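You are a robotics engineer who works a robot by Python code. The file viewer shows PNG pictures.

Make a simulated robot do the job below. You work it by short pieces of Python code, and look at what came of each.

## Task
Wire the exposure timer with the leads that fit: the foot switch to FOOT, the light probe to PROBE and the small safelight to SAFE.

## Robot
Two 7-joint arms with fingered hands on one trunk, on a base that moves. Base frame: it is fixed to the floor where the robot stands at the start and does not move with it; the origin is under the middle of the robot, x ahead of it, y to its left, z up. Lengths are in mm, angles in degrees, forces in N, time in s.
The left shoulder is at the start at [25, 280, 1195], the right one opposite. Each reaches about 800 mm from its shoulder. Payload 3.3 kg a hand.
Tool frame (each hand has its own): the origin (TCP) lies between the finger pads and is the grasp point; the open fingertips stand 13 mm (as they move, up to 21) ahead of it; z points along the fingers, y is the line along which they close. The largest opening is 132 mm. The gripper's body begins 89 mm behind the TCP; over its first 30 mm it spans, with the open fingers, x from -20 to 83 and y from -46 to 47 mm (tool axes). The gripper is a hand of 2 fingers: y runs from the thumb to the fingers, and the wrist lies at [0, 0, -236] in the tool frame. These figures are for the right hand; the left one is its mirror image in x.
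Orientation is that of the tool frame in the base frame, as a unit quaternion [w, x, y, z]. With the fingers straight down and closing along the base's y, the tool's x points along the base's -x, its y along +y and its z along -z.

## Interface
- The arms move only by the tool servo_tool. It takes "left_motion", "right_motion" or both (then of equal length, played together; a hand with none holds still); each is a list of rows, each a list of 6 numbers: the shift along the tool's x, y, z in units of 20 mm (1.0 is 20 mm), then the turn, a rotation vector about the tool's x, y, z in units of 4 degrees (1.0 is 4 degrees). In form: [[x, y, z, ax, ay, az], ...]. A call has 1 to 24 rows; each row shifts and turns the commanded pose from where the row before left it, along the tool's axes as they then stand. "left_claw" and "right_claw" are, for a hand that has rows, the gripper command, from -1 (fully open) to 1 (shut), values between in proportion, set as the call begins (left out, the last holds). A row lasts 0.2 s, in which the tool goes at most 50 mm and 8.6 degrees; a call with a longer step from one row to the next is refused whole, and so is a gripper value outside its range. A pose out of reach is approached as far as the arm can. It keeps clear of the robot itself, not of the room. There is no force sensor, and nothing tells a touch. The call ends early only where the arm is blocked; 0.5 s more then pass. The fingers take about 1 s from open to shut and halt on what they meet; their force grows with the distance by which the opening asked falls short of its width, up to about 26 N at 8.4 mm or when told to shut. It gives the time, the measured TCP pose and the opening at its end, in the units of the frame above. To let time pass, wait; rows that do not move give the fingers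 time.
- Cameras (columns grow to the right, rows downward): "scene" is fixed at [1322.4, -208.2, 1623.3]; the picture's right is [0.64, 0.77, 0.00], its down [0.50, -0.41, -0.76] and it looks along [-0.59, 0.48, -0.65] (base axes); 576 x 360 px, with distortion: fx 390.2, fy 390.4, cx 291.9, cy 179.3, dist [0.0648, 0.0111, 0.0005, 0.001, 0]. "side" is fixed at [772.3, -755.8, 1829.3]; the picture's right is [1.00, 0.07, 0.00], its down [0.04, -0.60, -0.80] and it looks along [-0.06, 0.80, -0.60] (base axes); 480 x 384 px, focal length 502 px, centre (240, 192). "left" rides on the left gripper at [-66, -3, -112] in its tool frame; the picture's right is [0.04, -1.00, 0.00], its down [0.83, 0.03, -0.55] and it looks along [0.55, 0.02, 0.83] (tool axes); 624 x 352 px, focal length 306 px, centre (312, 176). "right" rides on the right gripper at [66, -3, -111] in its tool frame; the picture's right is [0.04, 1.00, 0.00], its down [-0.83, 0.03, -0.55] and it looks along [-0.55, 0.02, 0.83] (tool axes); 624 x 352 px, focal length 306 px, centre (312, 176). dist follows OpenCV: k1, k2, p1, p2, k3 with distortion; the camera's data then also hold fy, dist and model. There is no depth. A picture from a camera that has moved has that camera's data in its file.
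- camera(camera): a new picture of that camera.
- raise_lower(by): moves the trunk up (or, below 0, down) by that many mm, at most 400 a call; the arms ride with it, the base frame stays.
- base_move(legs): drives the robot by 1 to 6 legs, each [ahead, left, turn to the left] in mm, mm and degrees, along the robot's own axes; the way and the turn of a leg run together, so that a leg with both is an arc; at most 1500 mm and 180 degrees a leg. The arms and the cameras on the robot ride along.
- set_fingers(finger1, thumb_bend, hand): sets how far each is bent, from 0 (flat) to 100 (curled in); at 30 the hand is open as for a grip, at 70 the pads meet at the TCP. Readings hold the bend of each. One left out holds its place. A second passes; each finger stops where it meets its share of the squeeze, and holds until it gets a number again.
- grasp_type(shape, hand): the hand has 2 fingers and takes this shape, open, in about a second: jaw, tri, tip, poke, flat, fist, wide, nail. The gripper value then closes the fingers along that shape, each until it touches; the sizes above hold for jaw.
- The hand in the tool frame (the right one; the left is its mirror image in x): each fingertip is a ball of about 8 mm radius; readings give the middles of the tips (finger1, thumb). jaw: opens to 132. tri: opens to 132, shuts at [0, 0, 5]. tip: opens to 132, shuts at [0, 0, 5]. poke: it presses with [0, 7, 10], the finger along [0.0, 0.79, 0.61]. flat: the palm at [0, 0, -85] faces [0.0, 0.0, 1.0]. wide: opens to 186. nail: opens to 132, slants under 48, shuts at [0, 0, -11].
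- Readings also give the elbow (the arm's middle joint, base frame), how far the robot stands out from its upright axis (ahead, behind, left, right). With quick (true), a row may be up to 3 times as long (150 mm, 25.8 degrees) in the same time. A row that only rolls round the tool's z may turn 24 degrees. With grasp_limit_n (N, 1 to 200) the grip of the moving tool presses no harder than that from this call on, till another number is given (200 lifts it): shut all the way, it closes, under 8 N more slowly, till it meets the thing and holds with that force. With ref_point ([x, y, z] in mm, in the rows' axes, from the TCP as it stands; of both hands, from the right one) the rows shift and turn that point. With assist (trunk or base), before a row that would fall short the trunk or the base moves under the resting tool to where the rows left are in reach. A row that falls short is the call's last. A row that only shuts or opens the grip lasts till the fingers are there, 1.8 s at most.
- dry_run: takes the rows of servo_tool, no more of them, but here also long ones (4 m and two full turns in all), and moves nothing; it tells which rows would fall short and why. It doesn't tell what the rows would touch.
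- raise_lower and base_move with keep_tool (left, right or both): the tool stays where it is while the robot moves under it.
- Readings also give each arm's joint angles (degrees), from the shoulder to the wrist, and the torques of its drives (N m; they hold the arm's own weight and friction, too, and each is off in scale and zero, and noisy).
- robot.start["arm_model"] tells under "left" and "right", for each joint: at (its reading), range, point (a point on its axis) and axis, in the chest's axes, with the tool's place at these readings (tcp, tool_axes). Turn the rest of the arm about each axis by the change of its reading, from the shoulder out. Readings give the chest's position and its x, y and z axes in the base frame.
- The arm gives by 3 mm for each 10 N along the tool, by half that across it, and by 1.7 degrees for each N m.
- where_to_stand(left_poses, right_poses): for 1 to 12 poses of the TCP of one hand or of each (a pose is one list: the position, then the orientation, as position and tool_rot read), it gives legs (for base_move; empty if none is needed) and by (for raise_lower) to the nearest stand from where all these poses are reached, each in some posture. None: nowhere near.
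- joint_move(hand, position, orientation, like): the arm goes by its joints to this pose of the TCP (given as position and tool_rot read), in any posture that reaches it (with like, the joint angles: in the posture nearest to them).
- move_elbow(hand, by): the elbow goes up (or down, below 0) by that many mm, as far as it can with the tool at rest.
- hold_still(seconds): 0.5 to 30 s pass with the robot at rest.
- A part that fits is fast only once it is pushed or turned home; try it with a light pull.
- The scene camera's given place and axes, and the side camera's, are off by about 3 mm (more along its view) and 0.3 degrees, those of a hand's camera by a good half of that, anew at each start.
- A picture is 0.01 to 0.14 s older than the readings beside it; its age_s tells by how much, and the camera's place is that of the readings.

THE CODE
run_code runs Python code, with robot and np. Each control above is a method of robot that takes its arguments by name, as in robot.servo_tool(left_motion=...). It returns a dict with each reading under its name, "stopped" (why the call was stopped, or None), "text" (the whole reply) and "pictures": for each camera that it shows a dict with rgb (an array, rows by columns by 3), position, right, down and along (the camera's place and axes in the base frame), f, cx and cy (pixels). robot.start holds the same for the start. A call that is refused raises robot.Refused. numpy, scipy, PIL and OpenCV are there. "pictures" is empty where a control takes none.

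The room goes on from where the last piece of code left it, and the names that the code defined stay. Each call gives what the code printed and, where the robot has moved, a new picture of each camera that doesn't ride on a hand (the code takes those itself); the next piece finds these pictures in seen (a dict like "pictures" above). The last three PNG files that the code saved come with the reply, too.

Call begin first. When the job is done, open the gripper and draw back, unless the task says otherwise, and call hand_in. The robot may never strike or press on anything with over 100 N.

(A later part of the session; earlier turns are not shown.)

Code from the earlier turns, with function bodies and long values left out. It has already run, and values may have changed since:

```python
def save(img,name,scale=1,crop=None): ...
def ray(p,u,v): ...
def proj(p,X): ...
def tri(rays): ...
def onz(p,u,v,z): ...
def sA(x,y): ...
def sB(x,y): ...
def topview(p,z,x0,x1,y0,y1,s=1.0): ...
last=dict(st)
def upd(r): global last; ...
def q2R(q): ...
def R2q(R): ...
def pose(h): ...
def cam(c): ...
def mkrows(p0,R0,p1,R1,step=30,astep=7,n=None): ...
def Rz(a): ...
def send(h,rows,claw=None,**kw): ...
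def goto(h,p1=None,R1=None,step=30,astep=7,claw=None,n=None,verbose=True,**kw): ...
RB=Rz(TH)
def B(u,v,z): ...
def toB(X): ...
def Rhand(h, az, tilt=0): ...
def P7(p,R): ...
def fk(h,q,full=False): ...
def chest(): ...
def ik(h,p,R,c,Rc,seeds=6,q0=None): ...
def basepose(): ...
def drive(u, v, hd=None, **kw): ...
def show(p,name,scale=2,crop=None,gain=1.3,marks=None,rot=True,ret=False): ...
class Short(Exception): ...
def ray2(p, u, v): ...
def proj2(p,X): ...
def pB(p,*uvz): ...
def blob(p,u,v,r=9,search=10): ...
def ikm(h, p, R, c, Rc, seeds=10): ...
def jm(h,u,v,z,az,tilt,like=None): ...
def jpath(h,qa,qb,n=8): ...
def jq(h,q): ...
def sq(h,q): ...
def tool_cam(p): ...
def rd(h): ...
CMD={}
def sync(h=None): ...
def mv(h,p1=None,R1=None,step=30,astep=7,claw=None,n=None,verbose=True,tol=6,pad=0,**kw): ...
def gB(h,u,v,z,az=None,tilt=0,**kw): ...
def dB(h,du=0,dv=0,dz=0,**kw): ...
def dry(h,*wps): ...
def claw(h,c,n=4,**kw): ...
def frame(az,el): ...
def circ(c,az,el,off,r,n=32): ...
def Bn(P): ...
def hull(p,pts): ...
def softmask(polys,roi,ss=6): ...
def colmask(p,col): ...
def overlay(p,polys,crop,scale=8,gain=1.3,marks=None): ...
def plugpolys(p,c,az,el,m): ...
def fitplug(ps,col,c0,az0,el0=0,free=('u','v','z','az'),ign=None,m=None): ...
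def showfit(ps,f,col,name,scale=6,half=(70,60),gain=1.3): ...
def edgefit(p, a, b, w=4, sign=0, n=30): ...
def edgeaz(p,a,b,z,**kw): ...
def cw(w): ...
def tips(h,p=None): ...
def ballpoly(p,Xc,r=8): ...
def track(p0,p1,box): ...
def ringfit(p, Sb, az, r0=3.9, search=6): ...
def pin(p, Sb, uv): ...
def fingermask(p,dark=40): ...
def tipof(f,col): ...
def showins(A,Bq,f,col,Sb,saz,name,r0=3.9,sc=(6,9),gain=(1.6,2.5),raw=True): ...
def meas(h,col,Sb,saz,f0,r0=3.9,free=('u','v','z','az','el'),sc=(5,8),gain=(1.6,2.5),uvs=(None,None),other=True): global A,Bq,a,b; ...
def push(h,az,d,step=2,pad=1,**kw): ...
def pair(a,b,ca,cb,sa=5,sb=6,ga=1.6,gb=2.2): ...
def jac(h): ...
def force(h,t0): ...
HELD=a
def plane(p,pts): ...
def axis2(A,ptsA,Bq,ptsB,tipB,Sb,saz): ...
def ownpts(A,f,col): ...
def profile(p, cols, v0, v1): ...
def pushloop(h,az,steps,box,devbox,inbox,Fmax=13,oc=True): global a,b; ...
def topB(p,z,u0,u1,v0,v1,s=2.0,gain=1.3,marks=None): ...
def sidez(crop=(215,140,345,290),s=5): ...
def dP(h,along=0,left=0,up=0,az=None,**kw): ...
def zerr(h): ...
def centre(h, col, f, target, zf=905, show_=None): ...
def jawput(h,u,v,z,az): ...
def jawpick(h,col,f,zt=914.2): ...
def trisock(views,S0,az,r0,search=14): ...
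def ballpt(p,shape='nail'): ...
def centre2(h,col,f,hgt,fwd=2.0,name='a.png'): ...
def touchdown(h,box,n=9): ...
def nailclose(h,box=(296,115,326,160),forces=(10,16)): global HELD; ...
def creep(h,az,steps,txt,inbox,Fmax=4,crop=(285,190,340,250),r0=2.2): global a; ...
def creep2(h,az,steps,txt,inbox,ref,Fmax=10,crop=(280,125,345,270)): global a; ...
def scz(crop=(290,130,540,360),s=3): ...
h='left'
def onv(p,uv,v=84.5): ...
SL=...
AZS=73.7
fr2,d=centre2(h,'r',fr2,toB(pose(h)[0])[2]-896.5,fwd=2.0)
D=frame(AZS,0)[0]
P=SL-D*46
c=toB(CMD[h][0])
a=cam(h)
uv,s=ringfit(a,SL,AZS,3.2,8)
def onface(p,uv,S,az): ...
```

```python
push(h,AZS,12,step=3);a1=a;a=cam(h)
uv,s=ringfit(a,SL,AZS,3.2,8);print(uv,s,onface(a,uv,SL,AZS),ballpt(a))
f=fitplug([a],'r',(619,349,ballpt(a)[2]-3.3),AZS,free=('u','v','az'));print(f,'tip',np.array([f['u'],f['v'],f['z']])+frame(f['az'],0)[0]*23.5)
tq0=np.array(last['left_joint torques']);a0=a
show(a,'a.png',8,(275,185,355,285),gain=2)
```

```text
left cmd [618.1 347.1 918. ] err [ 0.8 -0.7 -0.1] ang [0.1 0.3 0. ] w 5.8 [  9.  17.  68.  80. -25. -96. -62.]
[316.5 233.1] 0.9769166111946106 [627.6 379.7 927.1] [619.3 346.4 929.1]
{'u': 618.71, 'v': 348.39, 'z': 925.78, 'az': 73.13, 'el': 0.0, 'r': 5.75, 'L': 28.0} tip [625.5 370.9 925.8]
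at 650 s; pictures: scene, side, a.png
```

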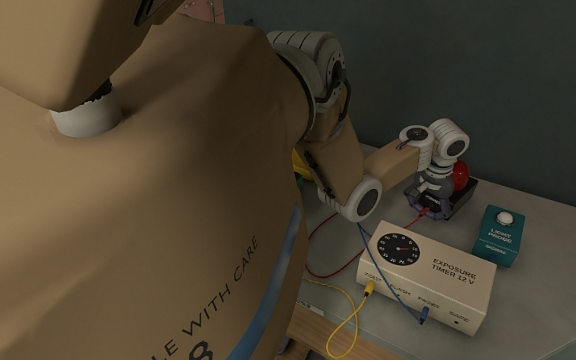

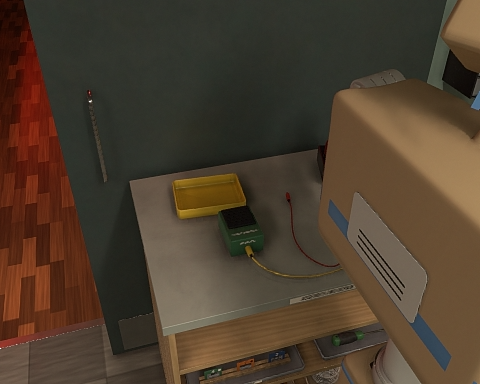

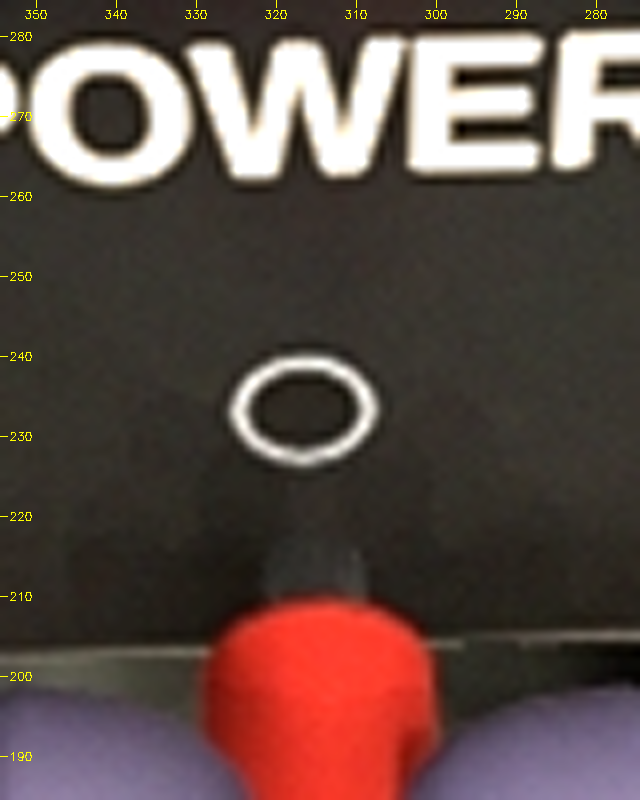

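```python
dB(h,0,0,0.6,verbose=False)
box=creep(h,AZS,[3,2,1.5,1.5,1.5,1.2,1.2],(265,255,372,287),(292,112,330,156),Fmax=4,crop=(288,190,343,250))
```

```text
[618.9 349.9 918.6] [620.8 349.3 918.4] face step [-0.12, -6.67, 0.97] in hand [0.0, -0.04, 1.0] F [-0.4 -2.8  2.9] w 5.8
[619.5 351.9 918.6] [621.6 352.8 918.3] face step [-0.75, -6.68, 0.97] in hand [0.01, -0.06, 1.0] F [-0.1 -0.9  1.9] w 5.8
[619.9 353.3 918.6] [620.5 353.7 918.2] face step [-0.1, -0.28, 0.98] in hand [0.01, -0.06, 1.0] F [ 0.1 -2.4  4.2] w 5.8
[620.3 354.7 918.6] [622.6 354.  919.2] face step [1.61, -3.03, 0.98] in hand [0.0, -0.06, 1.0] F [ 0.4 -0.8  1.5] w 5.8
[620.7 356.2 918.6] [621.4 356.4 917.8] face step [-1.57, -1.27, 0.95] in hand [-0.93, -0.59, 0.98] F [-1.4  0.3  1.1] w 5.7
[621.1 357.3 918.6] [621.7 355.8 919.8] face step [-0.27, -2.25, 0.98] in hand [-1.05, 0.18, 0.98] F [-0.1 -0.2  2.9] w 5.7
[621.4 358.5 918.6] [622.3 357.4 919.2] face step [0.98, -1.62, 0.97] in hand [-1.69, -0.18, 0.97] F [0.4 0.9 2.1] w 5.4
at 656 s; pictures: scene, side, a.png
```

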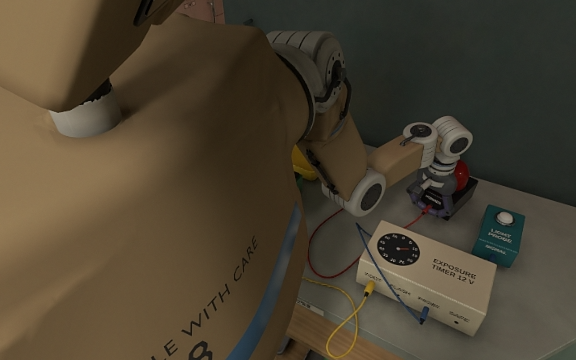

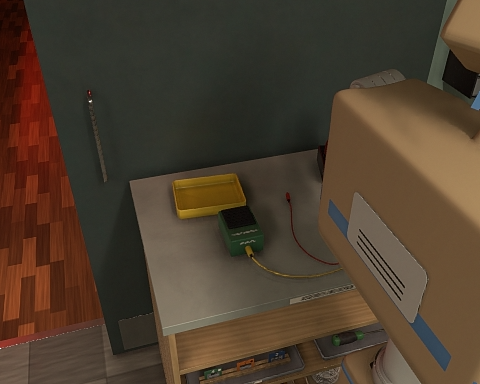

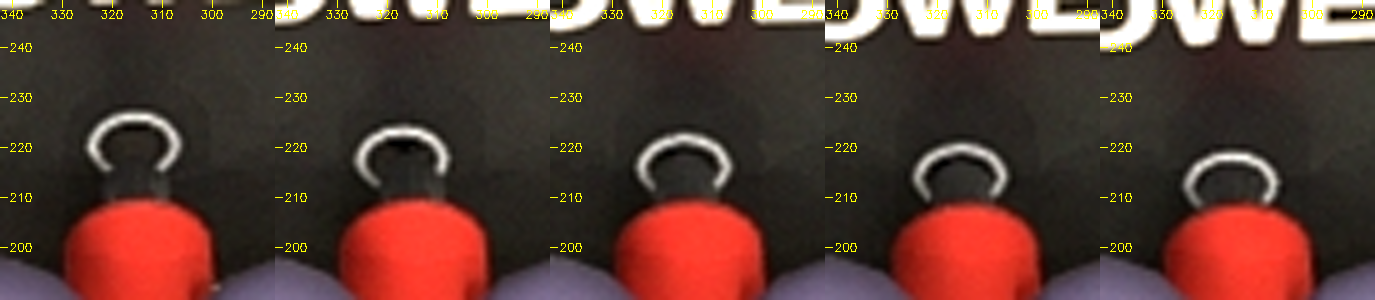

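```python
box=creep2(h,AZS,[1.2,1.2,1.2,1.2,1.2,1.2],box,(292,112,330,156),None,Fmax=9,crop=(280,105,345,250))
show(a,'b.png',2,gain=1.5)
```

```text
[621.7 359.6 918.6] [622.6 358.1 918.9] face step [-0.24, -2.49, 0.96] in hand [-1.66, -0.59, 0.96] F [1.  2.7 0.6] w 5.4 ref None
[622.1 360.8 918.6] [622.6 360.3 918.1] face step [-0.27, -1.87, 0.99] in hand [-1.6, -0.86, 0.97] F [0.9 3.1 2.6] w 5.4 ref None
[622.4 361.9 918.6] [622.3 360.1 919.5] face step [-0.08, -1.06, 1.0] in hand [-1.57, -1.04, 0.97] F [1.4 3.6 2.8] w 5.4 ref None
[622.7 363.1 918.6] [622.  360.8 919.5] face step [-1.08, -0.97, 1.0] in hand [-1.0, -1.43, 0.98] F [0.8 4.4 3. ] w 5.4 ref None
[623.1 364.2 918.6] [623.8 361.5 918.8] face step [0.35, -0.73, 0.97] in hand [-1.22, -1.96, 0.98] F [1.3 6.2 1.4] w 5.4 ref None
[623.4 365.4 918.6] [624.1 361.8 918.9] face step [0.19, -1.03, 1.0] in hand [-1.36, -2.15, 0.97] F [1.7 6.6 1.3] w 5.4 ref None
at 660 s; pictures: scene, side, a.png, b.png
```

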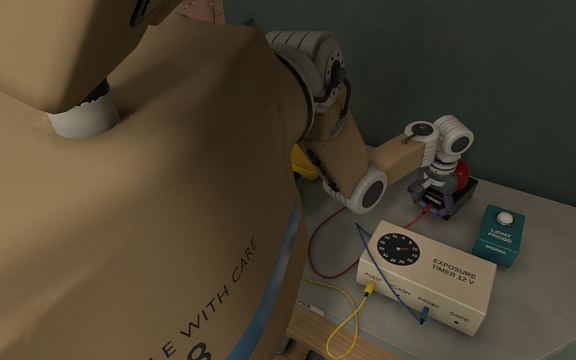

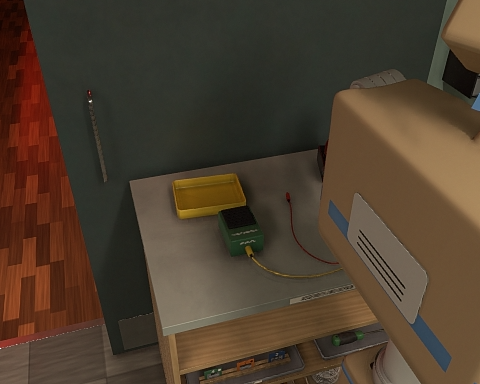

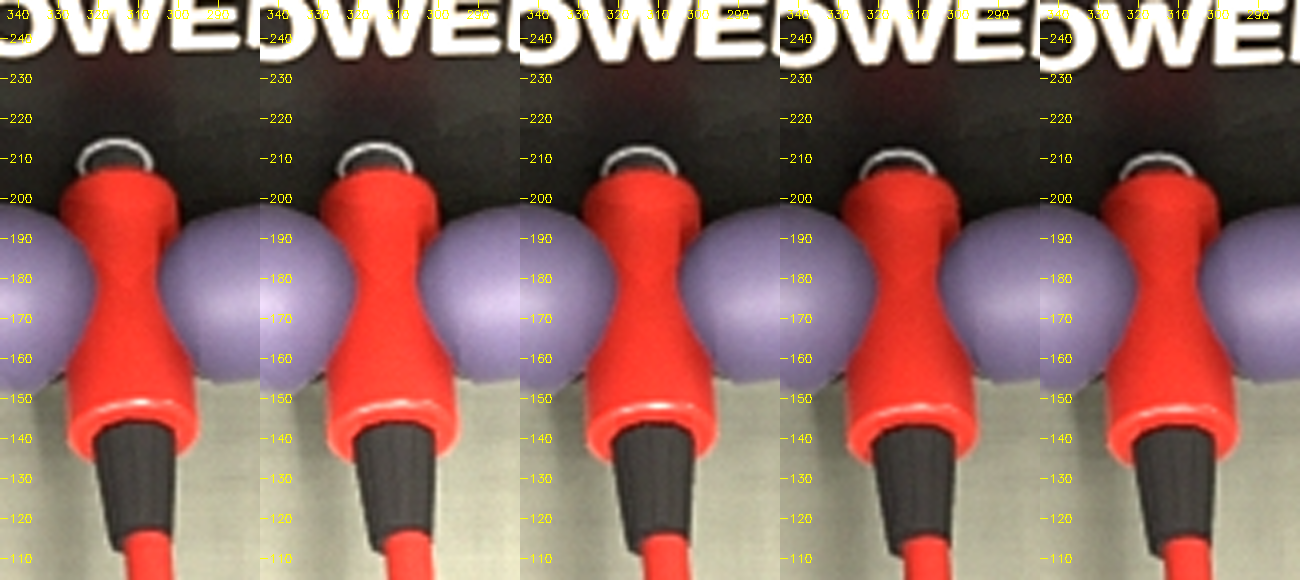

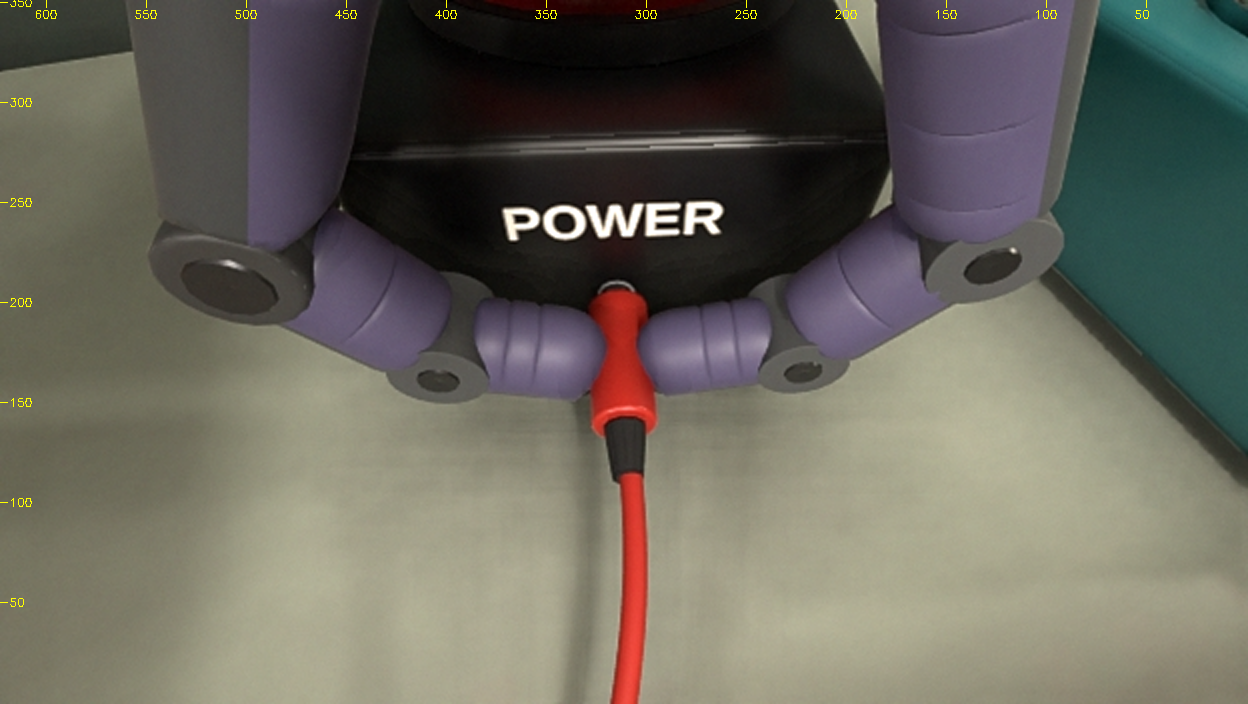

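```python
box=creep2(h,AZS,[1,1,1,1,1,1,1,1],box,(292,112,330,156),(5,290,70,345),Fmax=11,crop=(280,105,345,250))
```

```text
[623.7 366.4 918.6] [624.6 363.4 919. ] face step [-0.53, -3.95, 0.97] in hand [-1.16, -2.17, 0.98] F [2.4 5.9 2. ] w 5.4 ref [-2.95, -2.02, 1.0]
[624.  367.3 918.6] [624.  364.1 919.7] face step [-0.23, -3.31, 0.98] in hand [-1.21, -1.25, 0.97] F [2.2 5.7 3.2] w 5.3 ref [-1.94, -4.01, 1.0]
[624.3 368.3 918.6] [623.5 365.6 919.5] face step [-0.43, -1.31, 0.96] in hand [-1.01, -1.83, 0.98] F [1.8 5.8 2.7] w 5.3 ref [-2.23, 0.12, 0.99]
[624.5 369.2 918.6] [623.4 365.7 919.3] face step [-0.11, 0.23, 0.99] in hand [-0.95, -2.7, 0.97] F [1.3 7.9 1.8] w 5.3 ref [-1.83, -0.07, 0.99]
[624.8 370.2 918.6] [623.6 365.9 919.2] face step [0.21, -0.18, 0.99] in hand [-0.87, -3.03, 0.98] F [3.2 9.2 1.1] w 5.3 ref [-0.22, 0.19, 1.0]
[625.1 371.2 918.6] [623.6 366.1 919.1] face step [-0.17, -0.36, 0.98] in hand [-1.03, -3.59, 0.97] F [ 2.4 10.2  2.1] w 5.3 ref [-0.07, 0.05, 1.0]
[625.4 372.1 918.6] [624.7 367.4 918.8] face step [0.17, -1.0, 1.0] in hand [-0.93, -4.82, 0.98] F [ 4.8 10.9  0.9] w 5.3 ref [0.11, -0.11, 1.0]
at 664 s; pictures: scene, side, a.png
```

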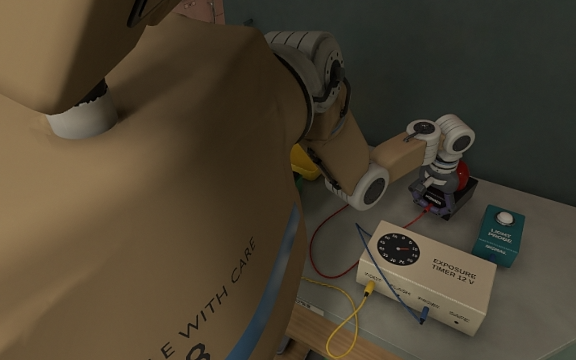

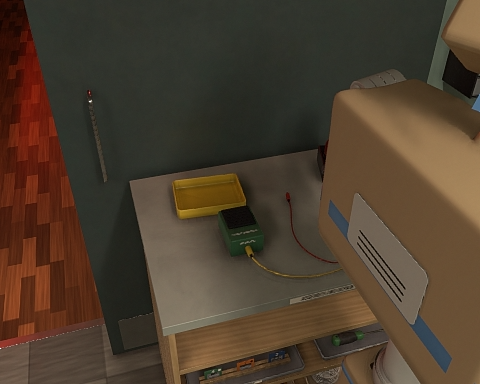

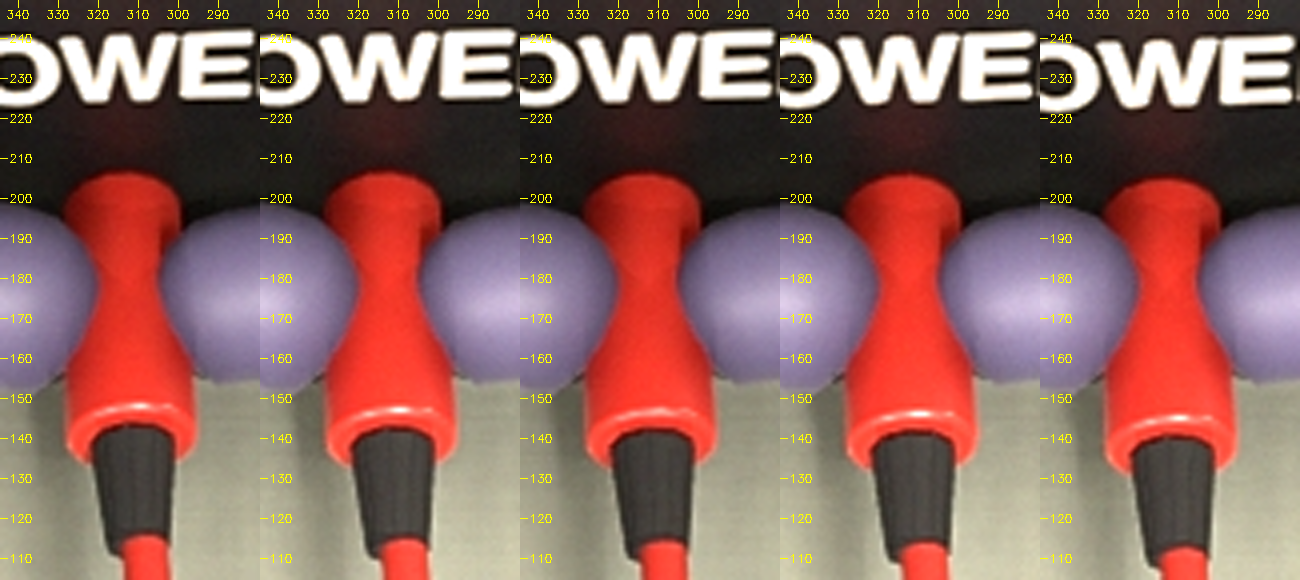

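```python
push(h,AZS,-6.5,step=2)
claw(h,cw(24),n=5);a1=cam(h)
dP(h,-5,0,16,az=AZS,step=4,verbose=False)
dP(h,-18,0,50,az=AZS,step=10);a2=cam(h)
save(np.vstack([show(a1,None,1.6,ret=True,gain=1.5),show(a2,None,1.6,ret=True,gain=1.5)]),'a.png')
# poses with the camera in the face plane
for az in (160,150,-10,0,10):
    for side in (0,):
        Cc=SL-frame(az,0)[0]*60-D*3; Cc=Cc-D*((Cc-SL)@D+3)
        T=Cc+frame(az,0)[0]*66
        print(az,T,(T-SL)@D);dry(h,(600,320,1000,AZS,8),(T[0],T[1],1000,az,0))
```

```text
left cmd [623.6 365.9 918.6] err [-0.  -1.3  0.9] ang [0.1 0.2 0. ] w 4.4 [ 10.  21.  67.  74. -24. -94. -62.]
left w 25.3 [[0.5, 21.8, -11.2], [0.4, -20.3, -10.9]] [68.0, 52.0]
left cmd [617.1 343.8 984.6] err [ 0.7 -2.2 -1.8] ang [0.1 0.2 0. ] w 25.3 [  14.   16.   72.   92.  -26. -111.  -66.]
160 [622.2 382.6 925.4] 1.2591323446952225
7 every row is in reach
left fingertips at the last pose, as now bent (base frame): [[991.0, 549.0, 1011.0], [991.0, 507.0, 1011.0]]
150 [625.5 393.5 925.4] 12.631317640330863
7 every row is in reach
left fingertips at the last pose, as now bent (base frame): [[994.0, 560.0, 1011.0], [987.0, 519.0, 1011.0]]
-10 [634.5 382.1 925.4] 4.242464532008982
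7 every row is in reach
left fingertips at the last pose, as now bent (base frame): [[1007.0, 512.0, 1011.0], [999.0, 553.0, 1011.0]]
0 [637.5 393.  925.4] 15.524002788771982
6 every row is in reach
left fingertips at the last pose, as now bent (base frame): [[1009.0, 524.0, 1011.0], [994.0, 563.0, 1011.0]]
10 [640.1 403.4 925.4] 26.242698594395886
6 every row is in reach
left fingertips at the last pose, as now bent (base frame): [[1011.0, 536.0, 1011.0], [989.0, 572.0, 1011.0]]
at 675 s; pictures: scene, side, a.png
```

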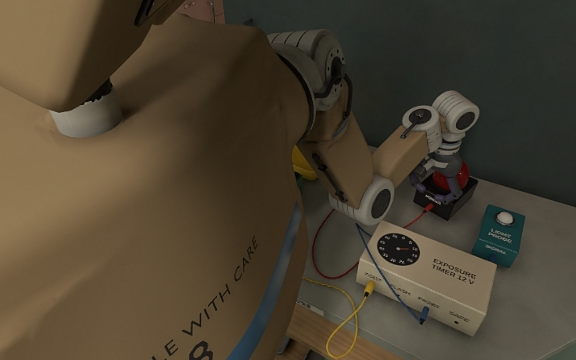

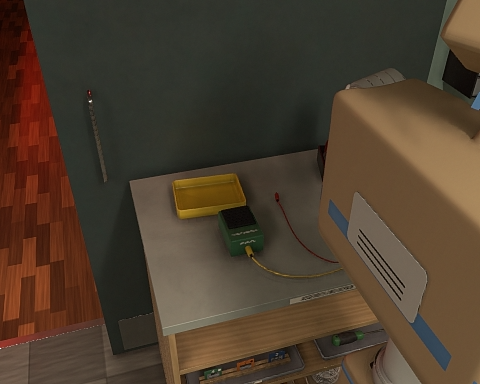

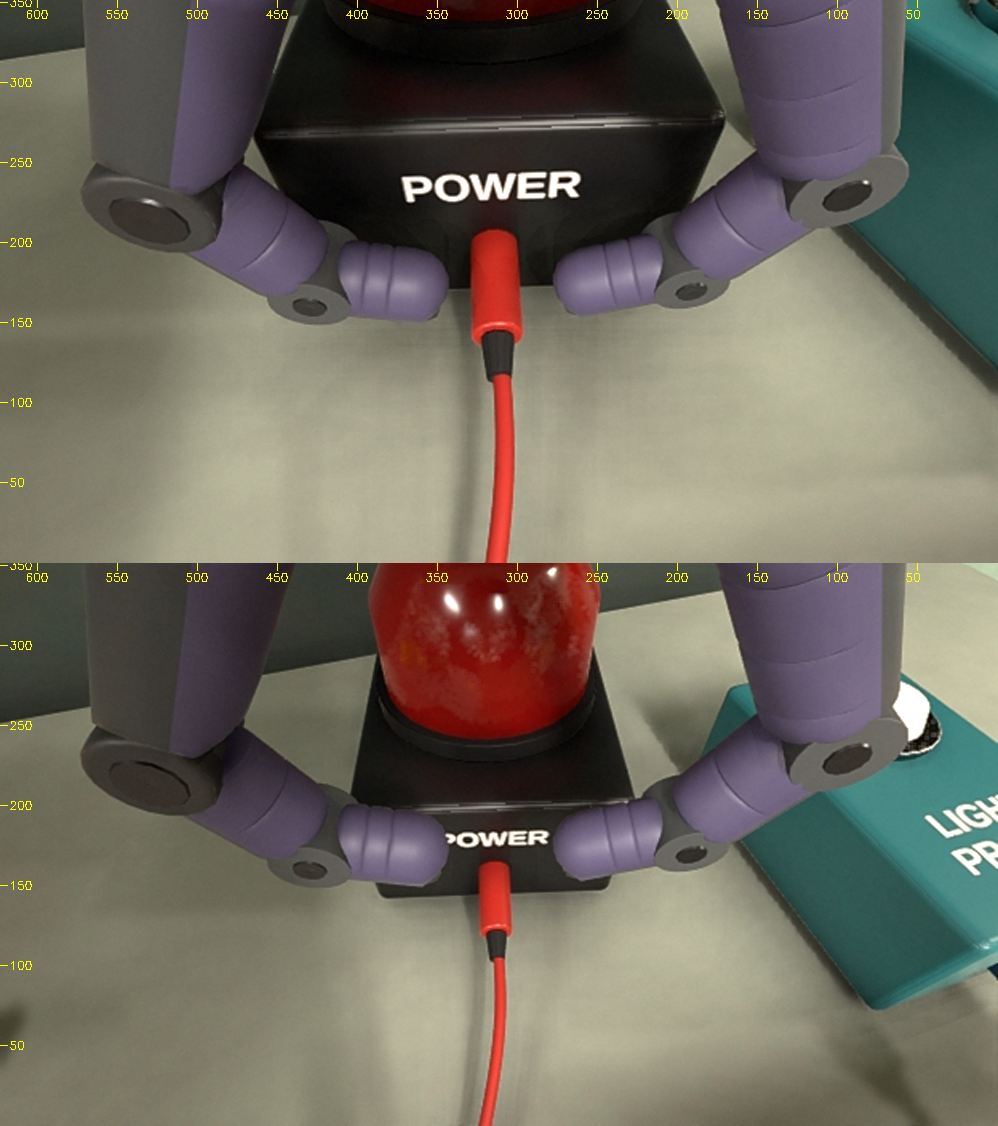

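```python
dry(h,(535,345,975,AZS,3),(530,350,970,-3,0),(528,386,955,-3,0))
```

```text
9 every row is in reach
left fingertips at the last pose, as now bent (base frame): [[908.0, 477.0, 967.0], [895.0, 517.0, 967.0]]
at 677 s; pictures: scene, side
```

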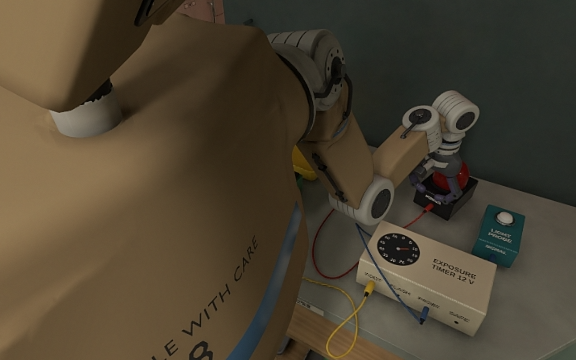

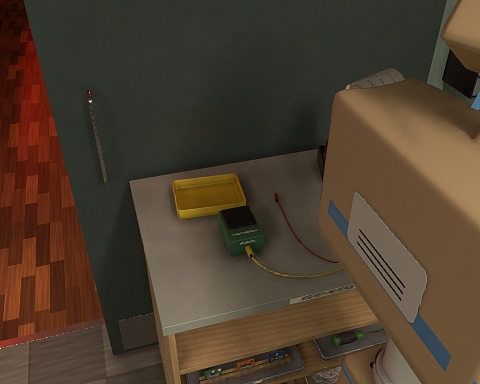

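```python
gB(h,530,345,975,AZS,3,step=15)
gB(h,525,350,970,-3,0,step=15)
gB(h,526,386,955,-3,0,step=10)
p=cam(h);print(toB(p['position']),(toB(p['position'])-SL)@D)
show(p,'a.png',2,gain=1.5)
uv=pB(p,*(SL-D*8));show(p,'b.png',9,(uv[0]-45,uv[1]-35,uv[0]+45,uv[1]+35),gain=2)
```

```text
left cmd [530. 345. 975.] err [ 0.1 -0.2 -1.5] ang [0.1 0.2 0. ] w 25.3 [  12.   14.   89.   98.  -31. -112.  -78.]
left cmd [525. 350. 970.] err [ 1.4 -1.1 -0.6] ang [ 0.2  0.2 -0.2] w 25.3 [  18.   19.   98.   90.  -54. -116. -141.]
left cmd [526. 386. 955.] err [-0.7 -1.3  0.3] ang [ 0.2  0.2 -0.2] w 25.3 [  12.   26.   94.   76.  -52. -107. -137.]
[ 460.7  390.6 1066.3] -36.34238871074275
at 682 s; pictures: scene, side, a.png, b.png
```

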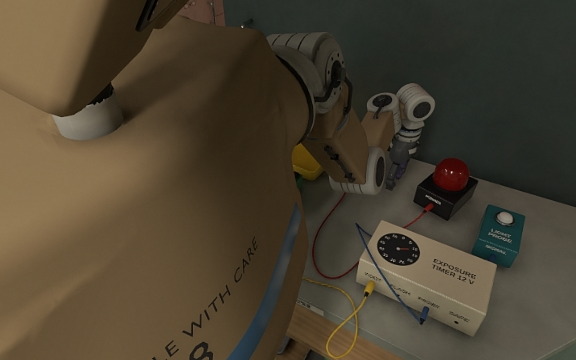

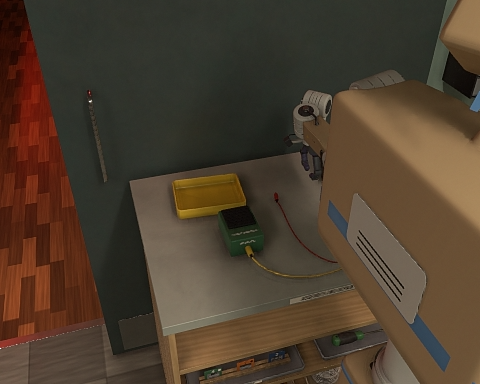

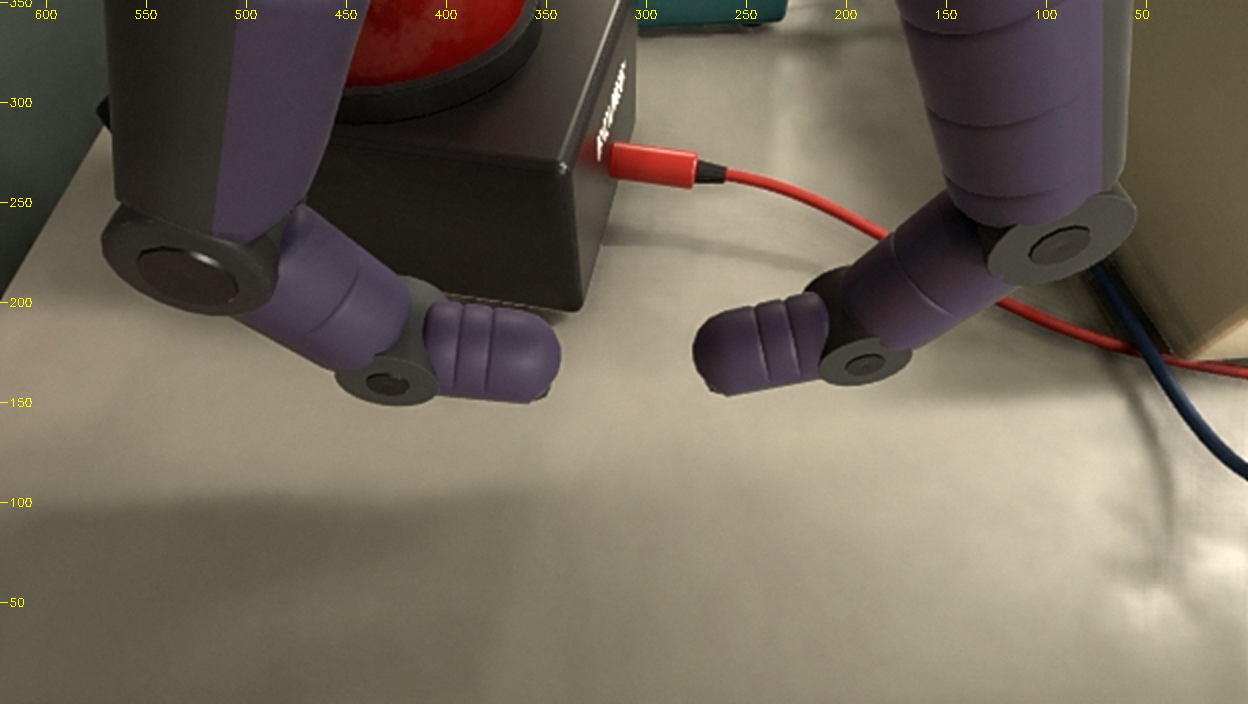

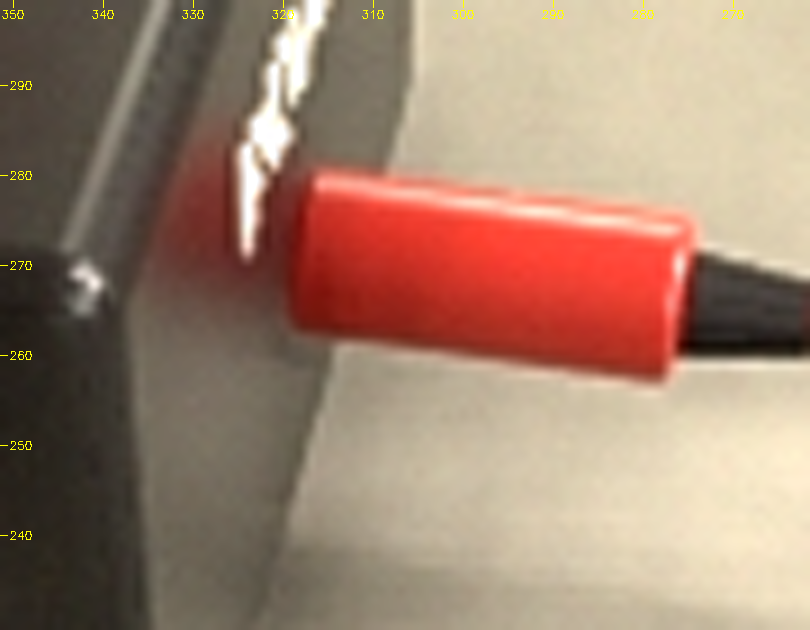

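```python
gB(h,520,350,970,-3,0,step=12)
gB(h,500,340,975,AZS,3,step=15)
gB(h,430,330,985,90,8,step=15)
p=cam(h);show(p,'b.png',2,gain=1.4)
i1=topB(cam('side'),902,300,800,-60,450,1.3,gain=1.6);i2=topB(cam('scene'),902,300,800,-60,450,1.3,gain=1.8)
save(np.hstack([i1,i2]),'a.png')
```

```text
left cmd [520. 350. 970.] err [ 0.9 -1.8 -1.1] ang [ 0.2  0.2 -0.2] w 25.3 [  17.   18.   98.   91.  -51. -115. -144.]
left cmd [500. 340. 975.] err [ 1.4 -1.  -0.4] ang [0.1 0.  0.1] w 25.3 [  10.   12.   92.  101.  -26. -112.  -86.]
left cmd [430. 330. 985.] err [ 0.4 -0.8 -0.1] ang [-0.   0.1  0.3] w 25.3 [   8.    8.  103.  111.  -22. -110.  -84.]
at 688 s; pictures: scene, side, b.png, a.png
```

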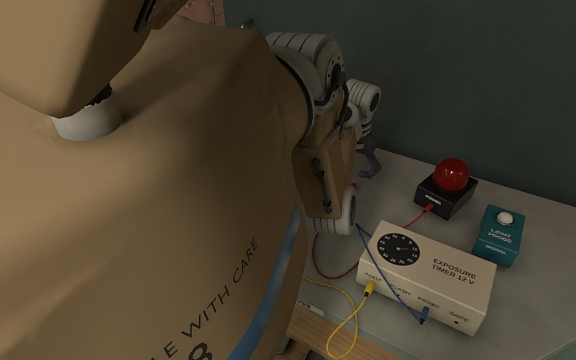

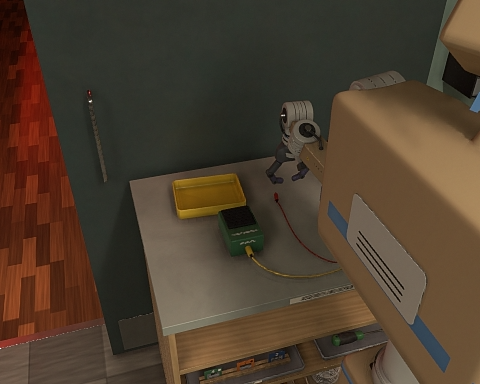

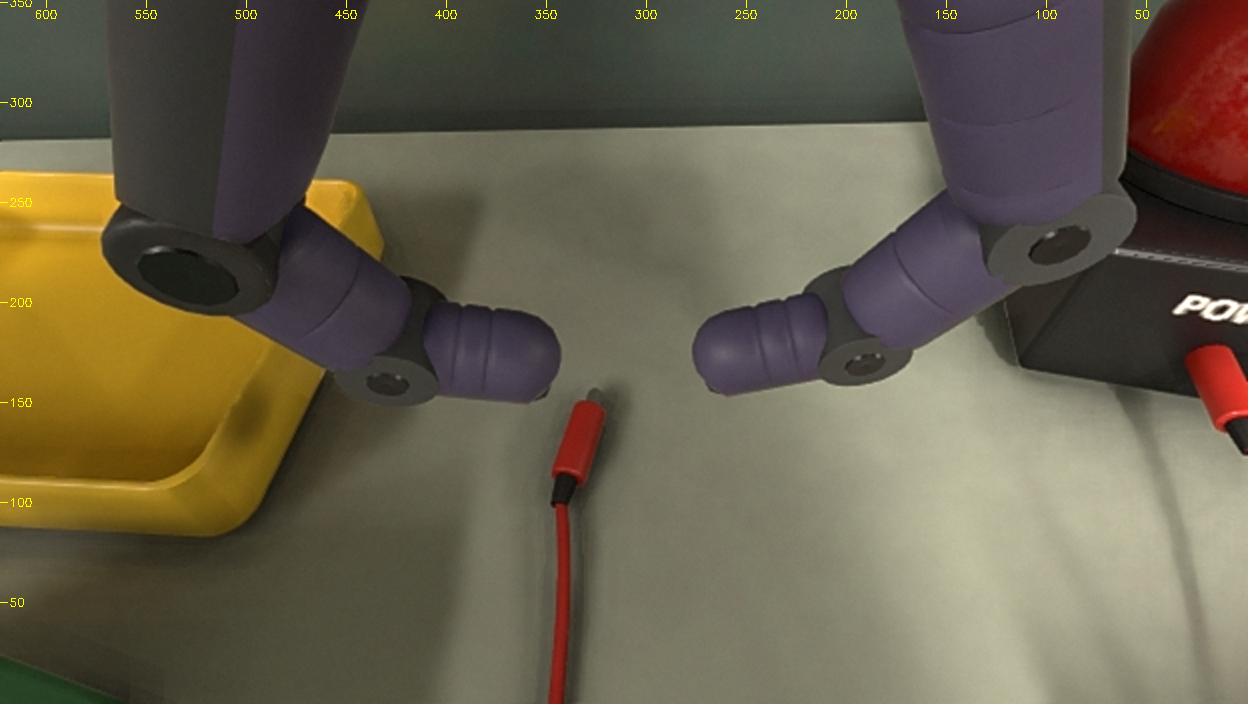

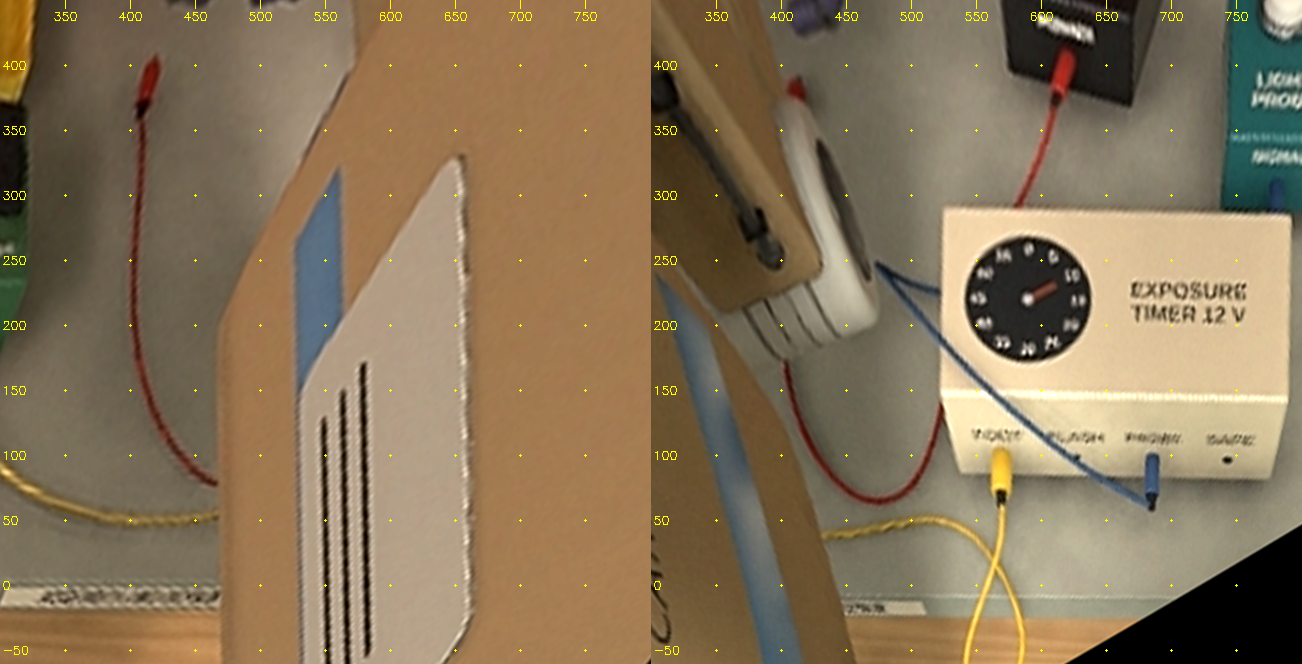

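```python
fr1=fitplug([p],'r',(416,378,905.5),75,free=('u','v','az'));print(fr1)
claw(h,cw(22),grasp_limit_n=200)
dry(h,(fr1['u'],fr1['v'],945,fr1['az'],3),(fr1['u'],fr1['v'],895,fr1['az'],3))
gB(h,fr1['u'],fr1['v']-2,950,fr1['az'],3,step=15)
p=cam(h);show(p,'b.png',2)
fr1=fitplug([p],'r',(fr1['u'],fr1['v'],905.5),fr1['az'],free=('u','v','az'));print(fr1)
```

```text
{'u': 415.33, 'v': 367.02, 'z': 905.5, 'az': 75.05, 'el': 0.0, 'r': 5.75, 'L': 28.0}
left w 22.0 [[0.8, 19.0, -11.1], [0.3, -20.1, -10.6]] [69.0, 53.0]
3 every row is in reach
left fingertips at the last pose, as now bent (base frame): [[823.0, 440.0, 906.0], [784.0, 436.0, 906.0]]
left cmd [415.3 365.  950. ] err [-0.6 -0.6  0.1] ang [-0.2  0.2 -0.2] w 22.1 [   4.   17.  105.   91.  -26. -106.  -96.]
{'u': 414.89, 'v': 366.18, 'z': 905.5, 'az': 74.74, 'el': 0.0, 'r': 5.75, 'L': 28.0}
at 690 s; pictures: scene, side, b.png
```

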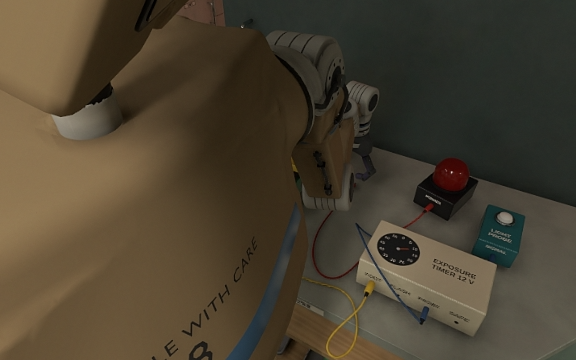

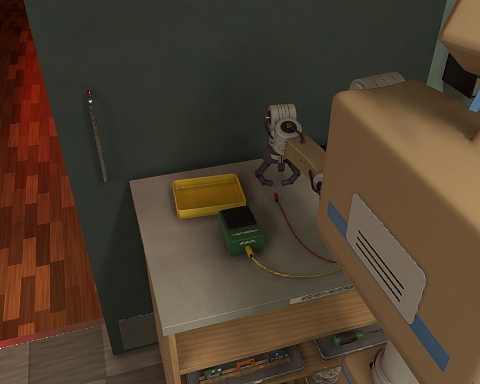

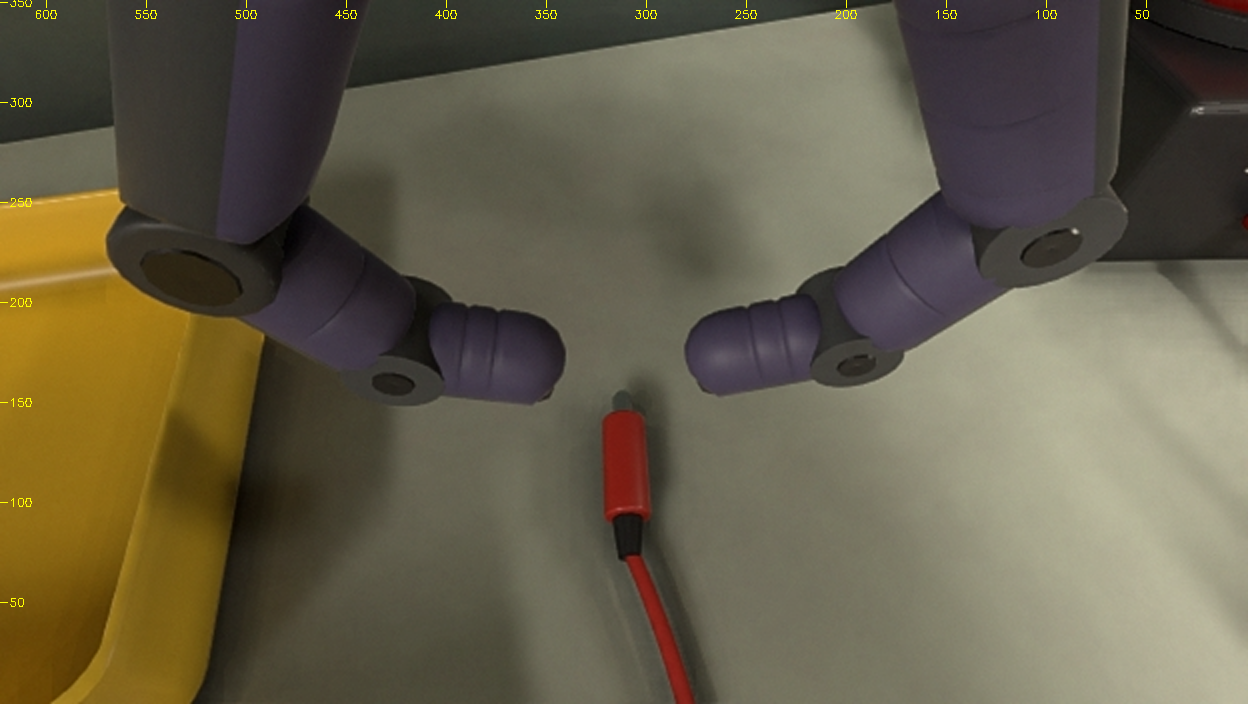

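```python
for uv in [(492,180),(505,100),(518,25)]:
    print([toB(onz(p,*uv,z)).round().tolist() for z in (900,925,945)])
gB(h,415,365,925,74.8,3,step=6)
fr1,d=centre2(h,'r',fr1,toB(pose(h)[0])[2]-896.8,fwd=2.0)
```

```text
[[317.0, 446.0, 900.0], [329.0, 422.0, 925.0], [339.0, 403.0, 945.0]]
[[312.0, 390.0, 900.0], [325.0, 375.0, 925.0], [335.0, 363.0, 945.0]]
[[308.0, 352.0, 900.0], [322.0, 343.0, 925.0], [332.0, 336.0, 945.0]]
left cmd [415. 365. 925.] err [ 0.1  0.1 -0.9] ang [0.  0.3 0.1] w 22.1 [   2.   16.  104.   87.  -25. -100.  -94.]
fit {'u': 416.75, 'v': 366.6, 'z': 906.74, 'az': 74.7, 'el': 0.0, 'r': 5.75, 'L': 28.0} shift [-0. -0.  0.]
at 692 s; pictures: scene, side, a.png
```

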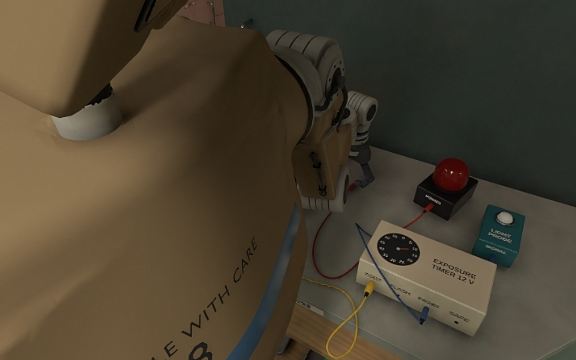

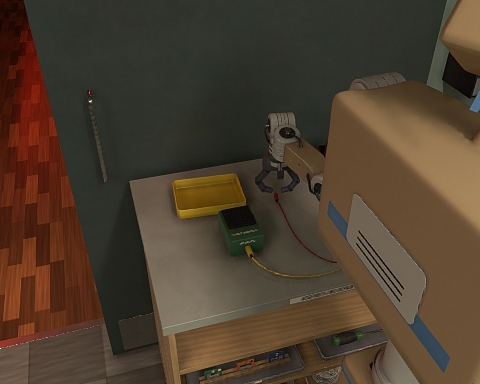

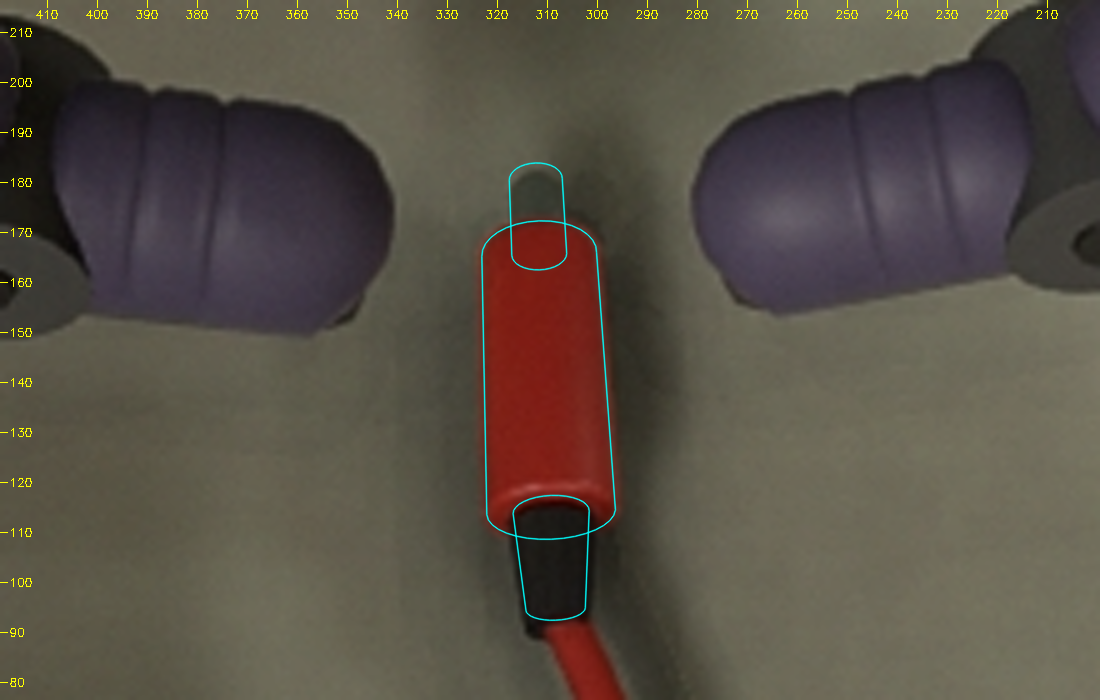

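```python
c=toB(CMD[h][0]);gB(h,c[0],c[1],903,74.7,3,step=5)
fr1,d=centre2(h,'r',fr1,toB(pose(h)[0])[2]-896.8,fwd=2.0,name='b.png')
dB(h,*(d*0.8),verbose=False)
a=touchdown(h,(290,108,326,152),n=10)
show(a,'a.png',5,(210,100,410,240),gain=1.7)
```

```text
left cmd [415. 365. 903.] err [-0.6 -1.5 -0.3] ang [-0.1  0.1  0.2] w 22.1 [  0.  16. 102.  82. -25. -95. -93.]
fit {'u': 415.46, 'v': 366.39, 'z': 905.33, 'az': 75.21, 'el': 0.0, 'r': 5.75, 'L': 28.0} shift [0.7 0.3 0. ]
902.0 901.4 [4.2, 0.69, 0.97]
901.0 900.3 [3.87, 0.95, 0.97]
900.0 899.1 [3.54, 3.95, 0.96]
899.0 899.3 [3.27, 3.42, 0.95]
898.0 899.8 [5.33, 4.77, 0.96]
897.0 899.0 [4.95, 8.34, 0.95]
896.0 897.5 [5.9, 9.18, 0.95]
895.0 897.2 [5.93, 9.65, 0.94]
894.0 896.9 [5.7, 9.92, 0.94]
at 699 s; pictures: scene, side, b.png, a.png
```

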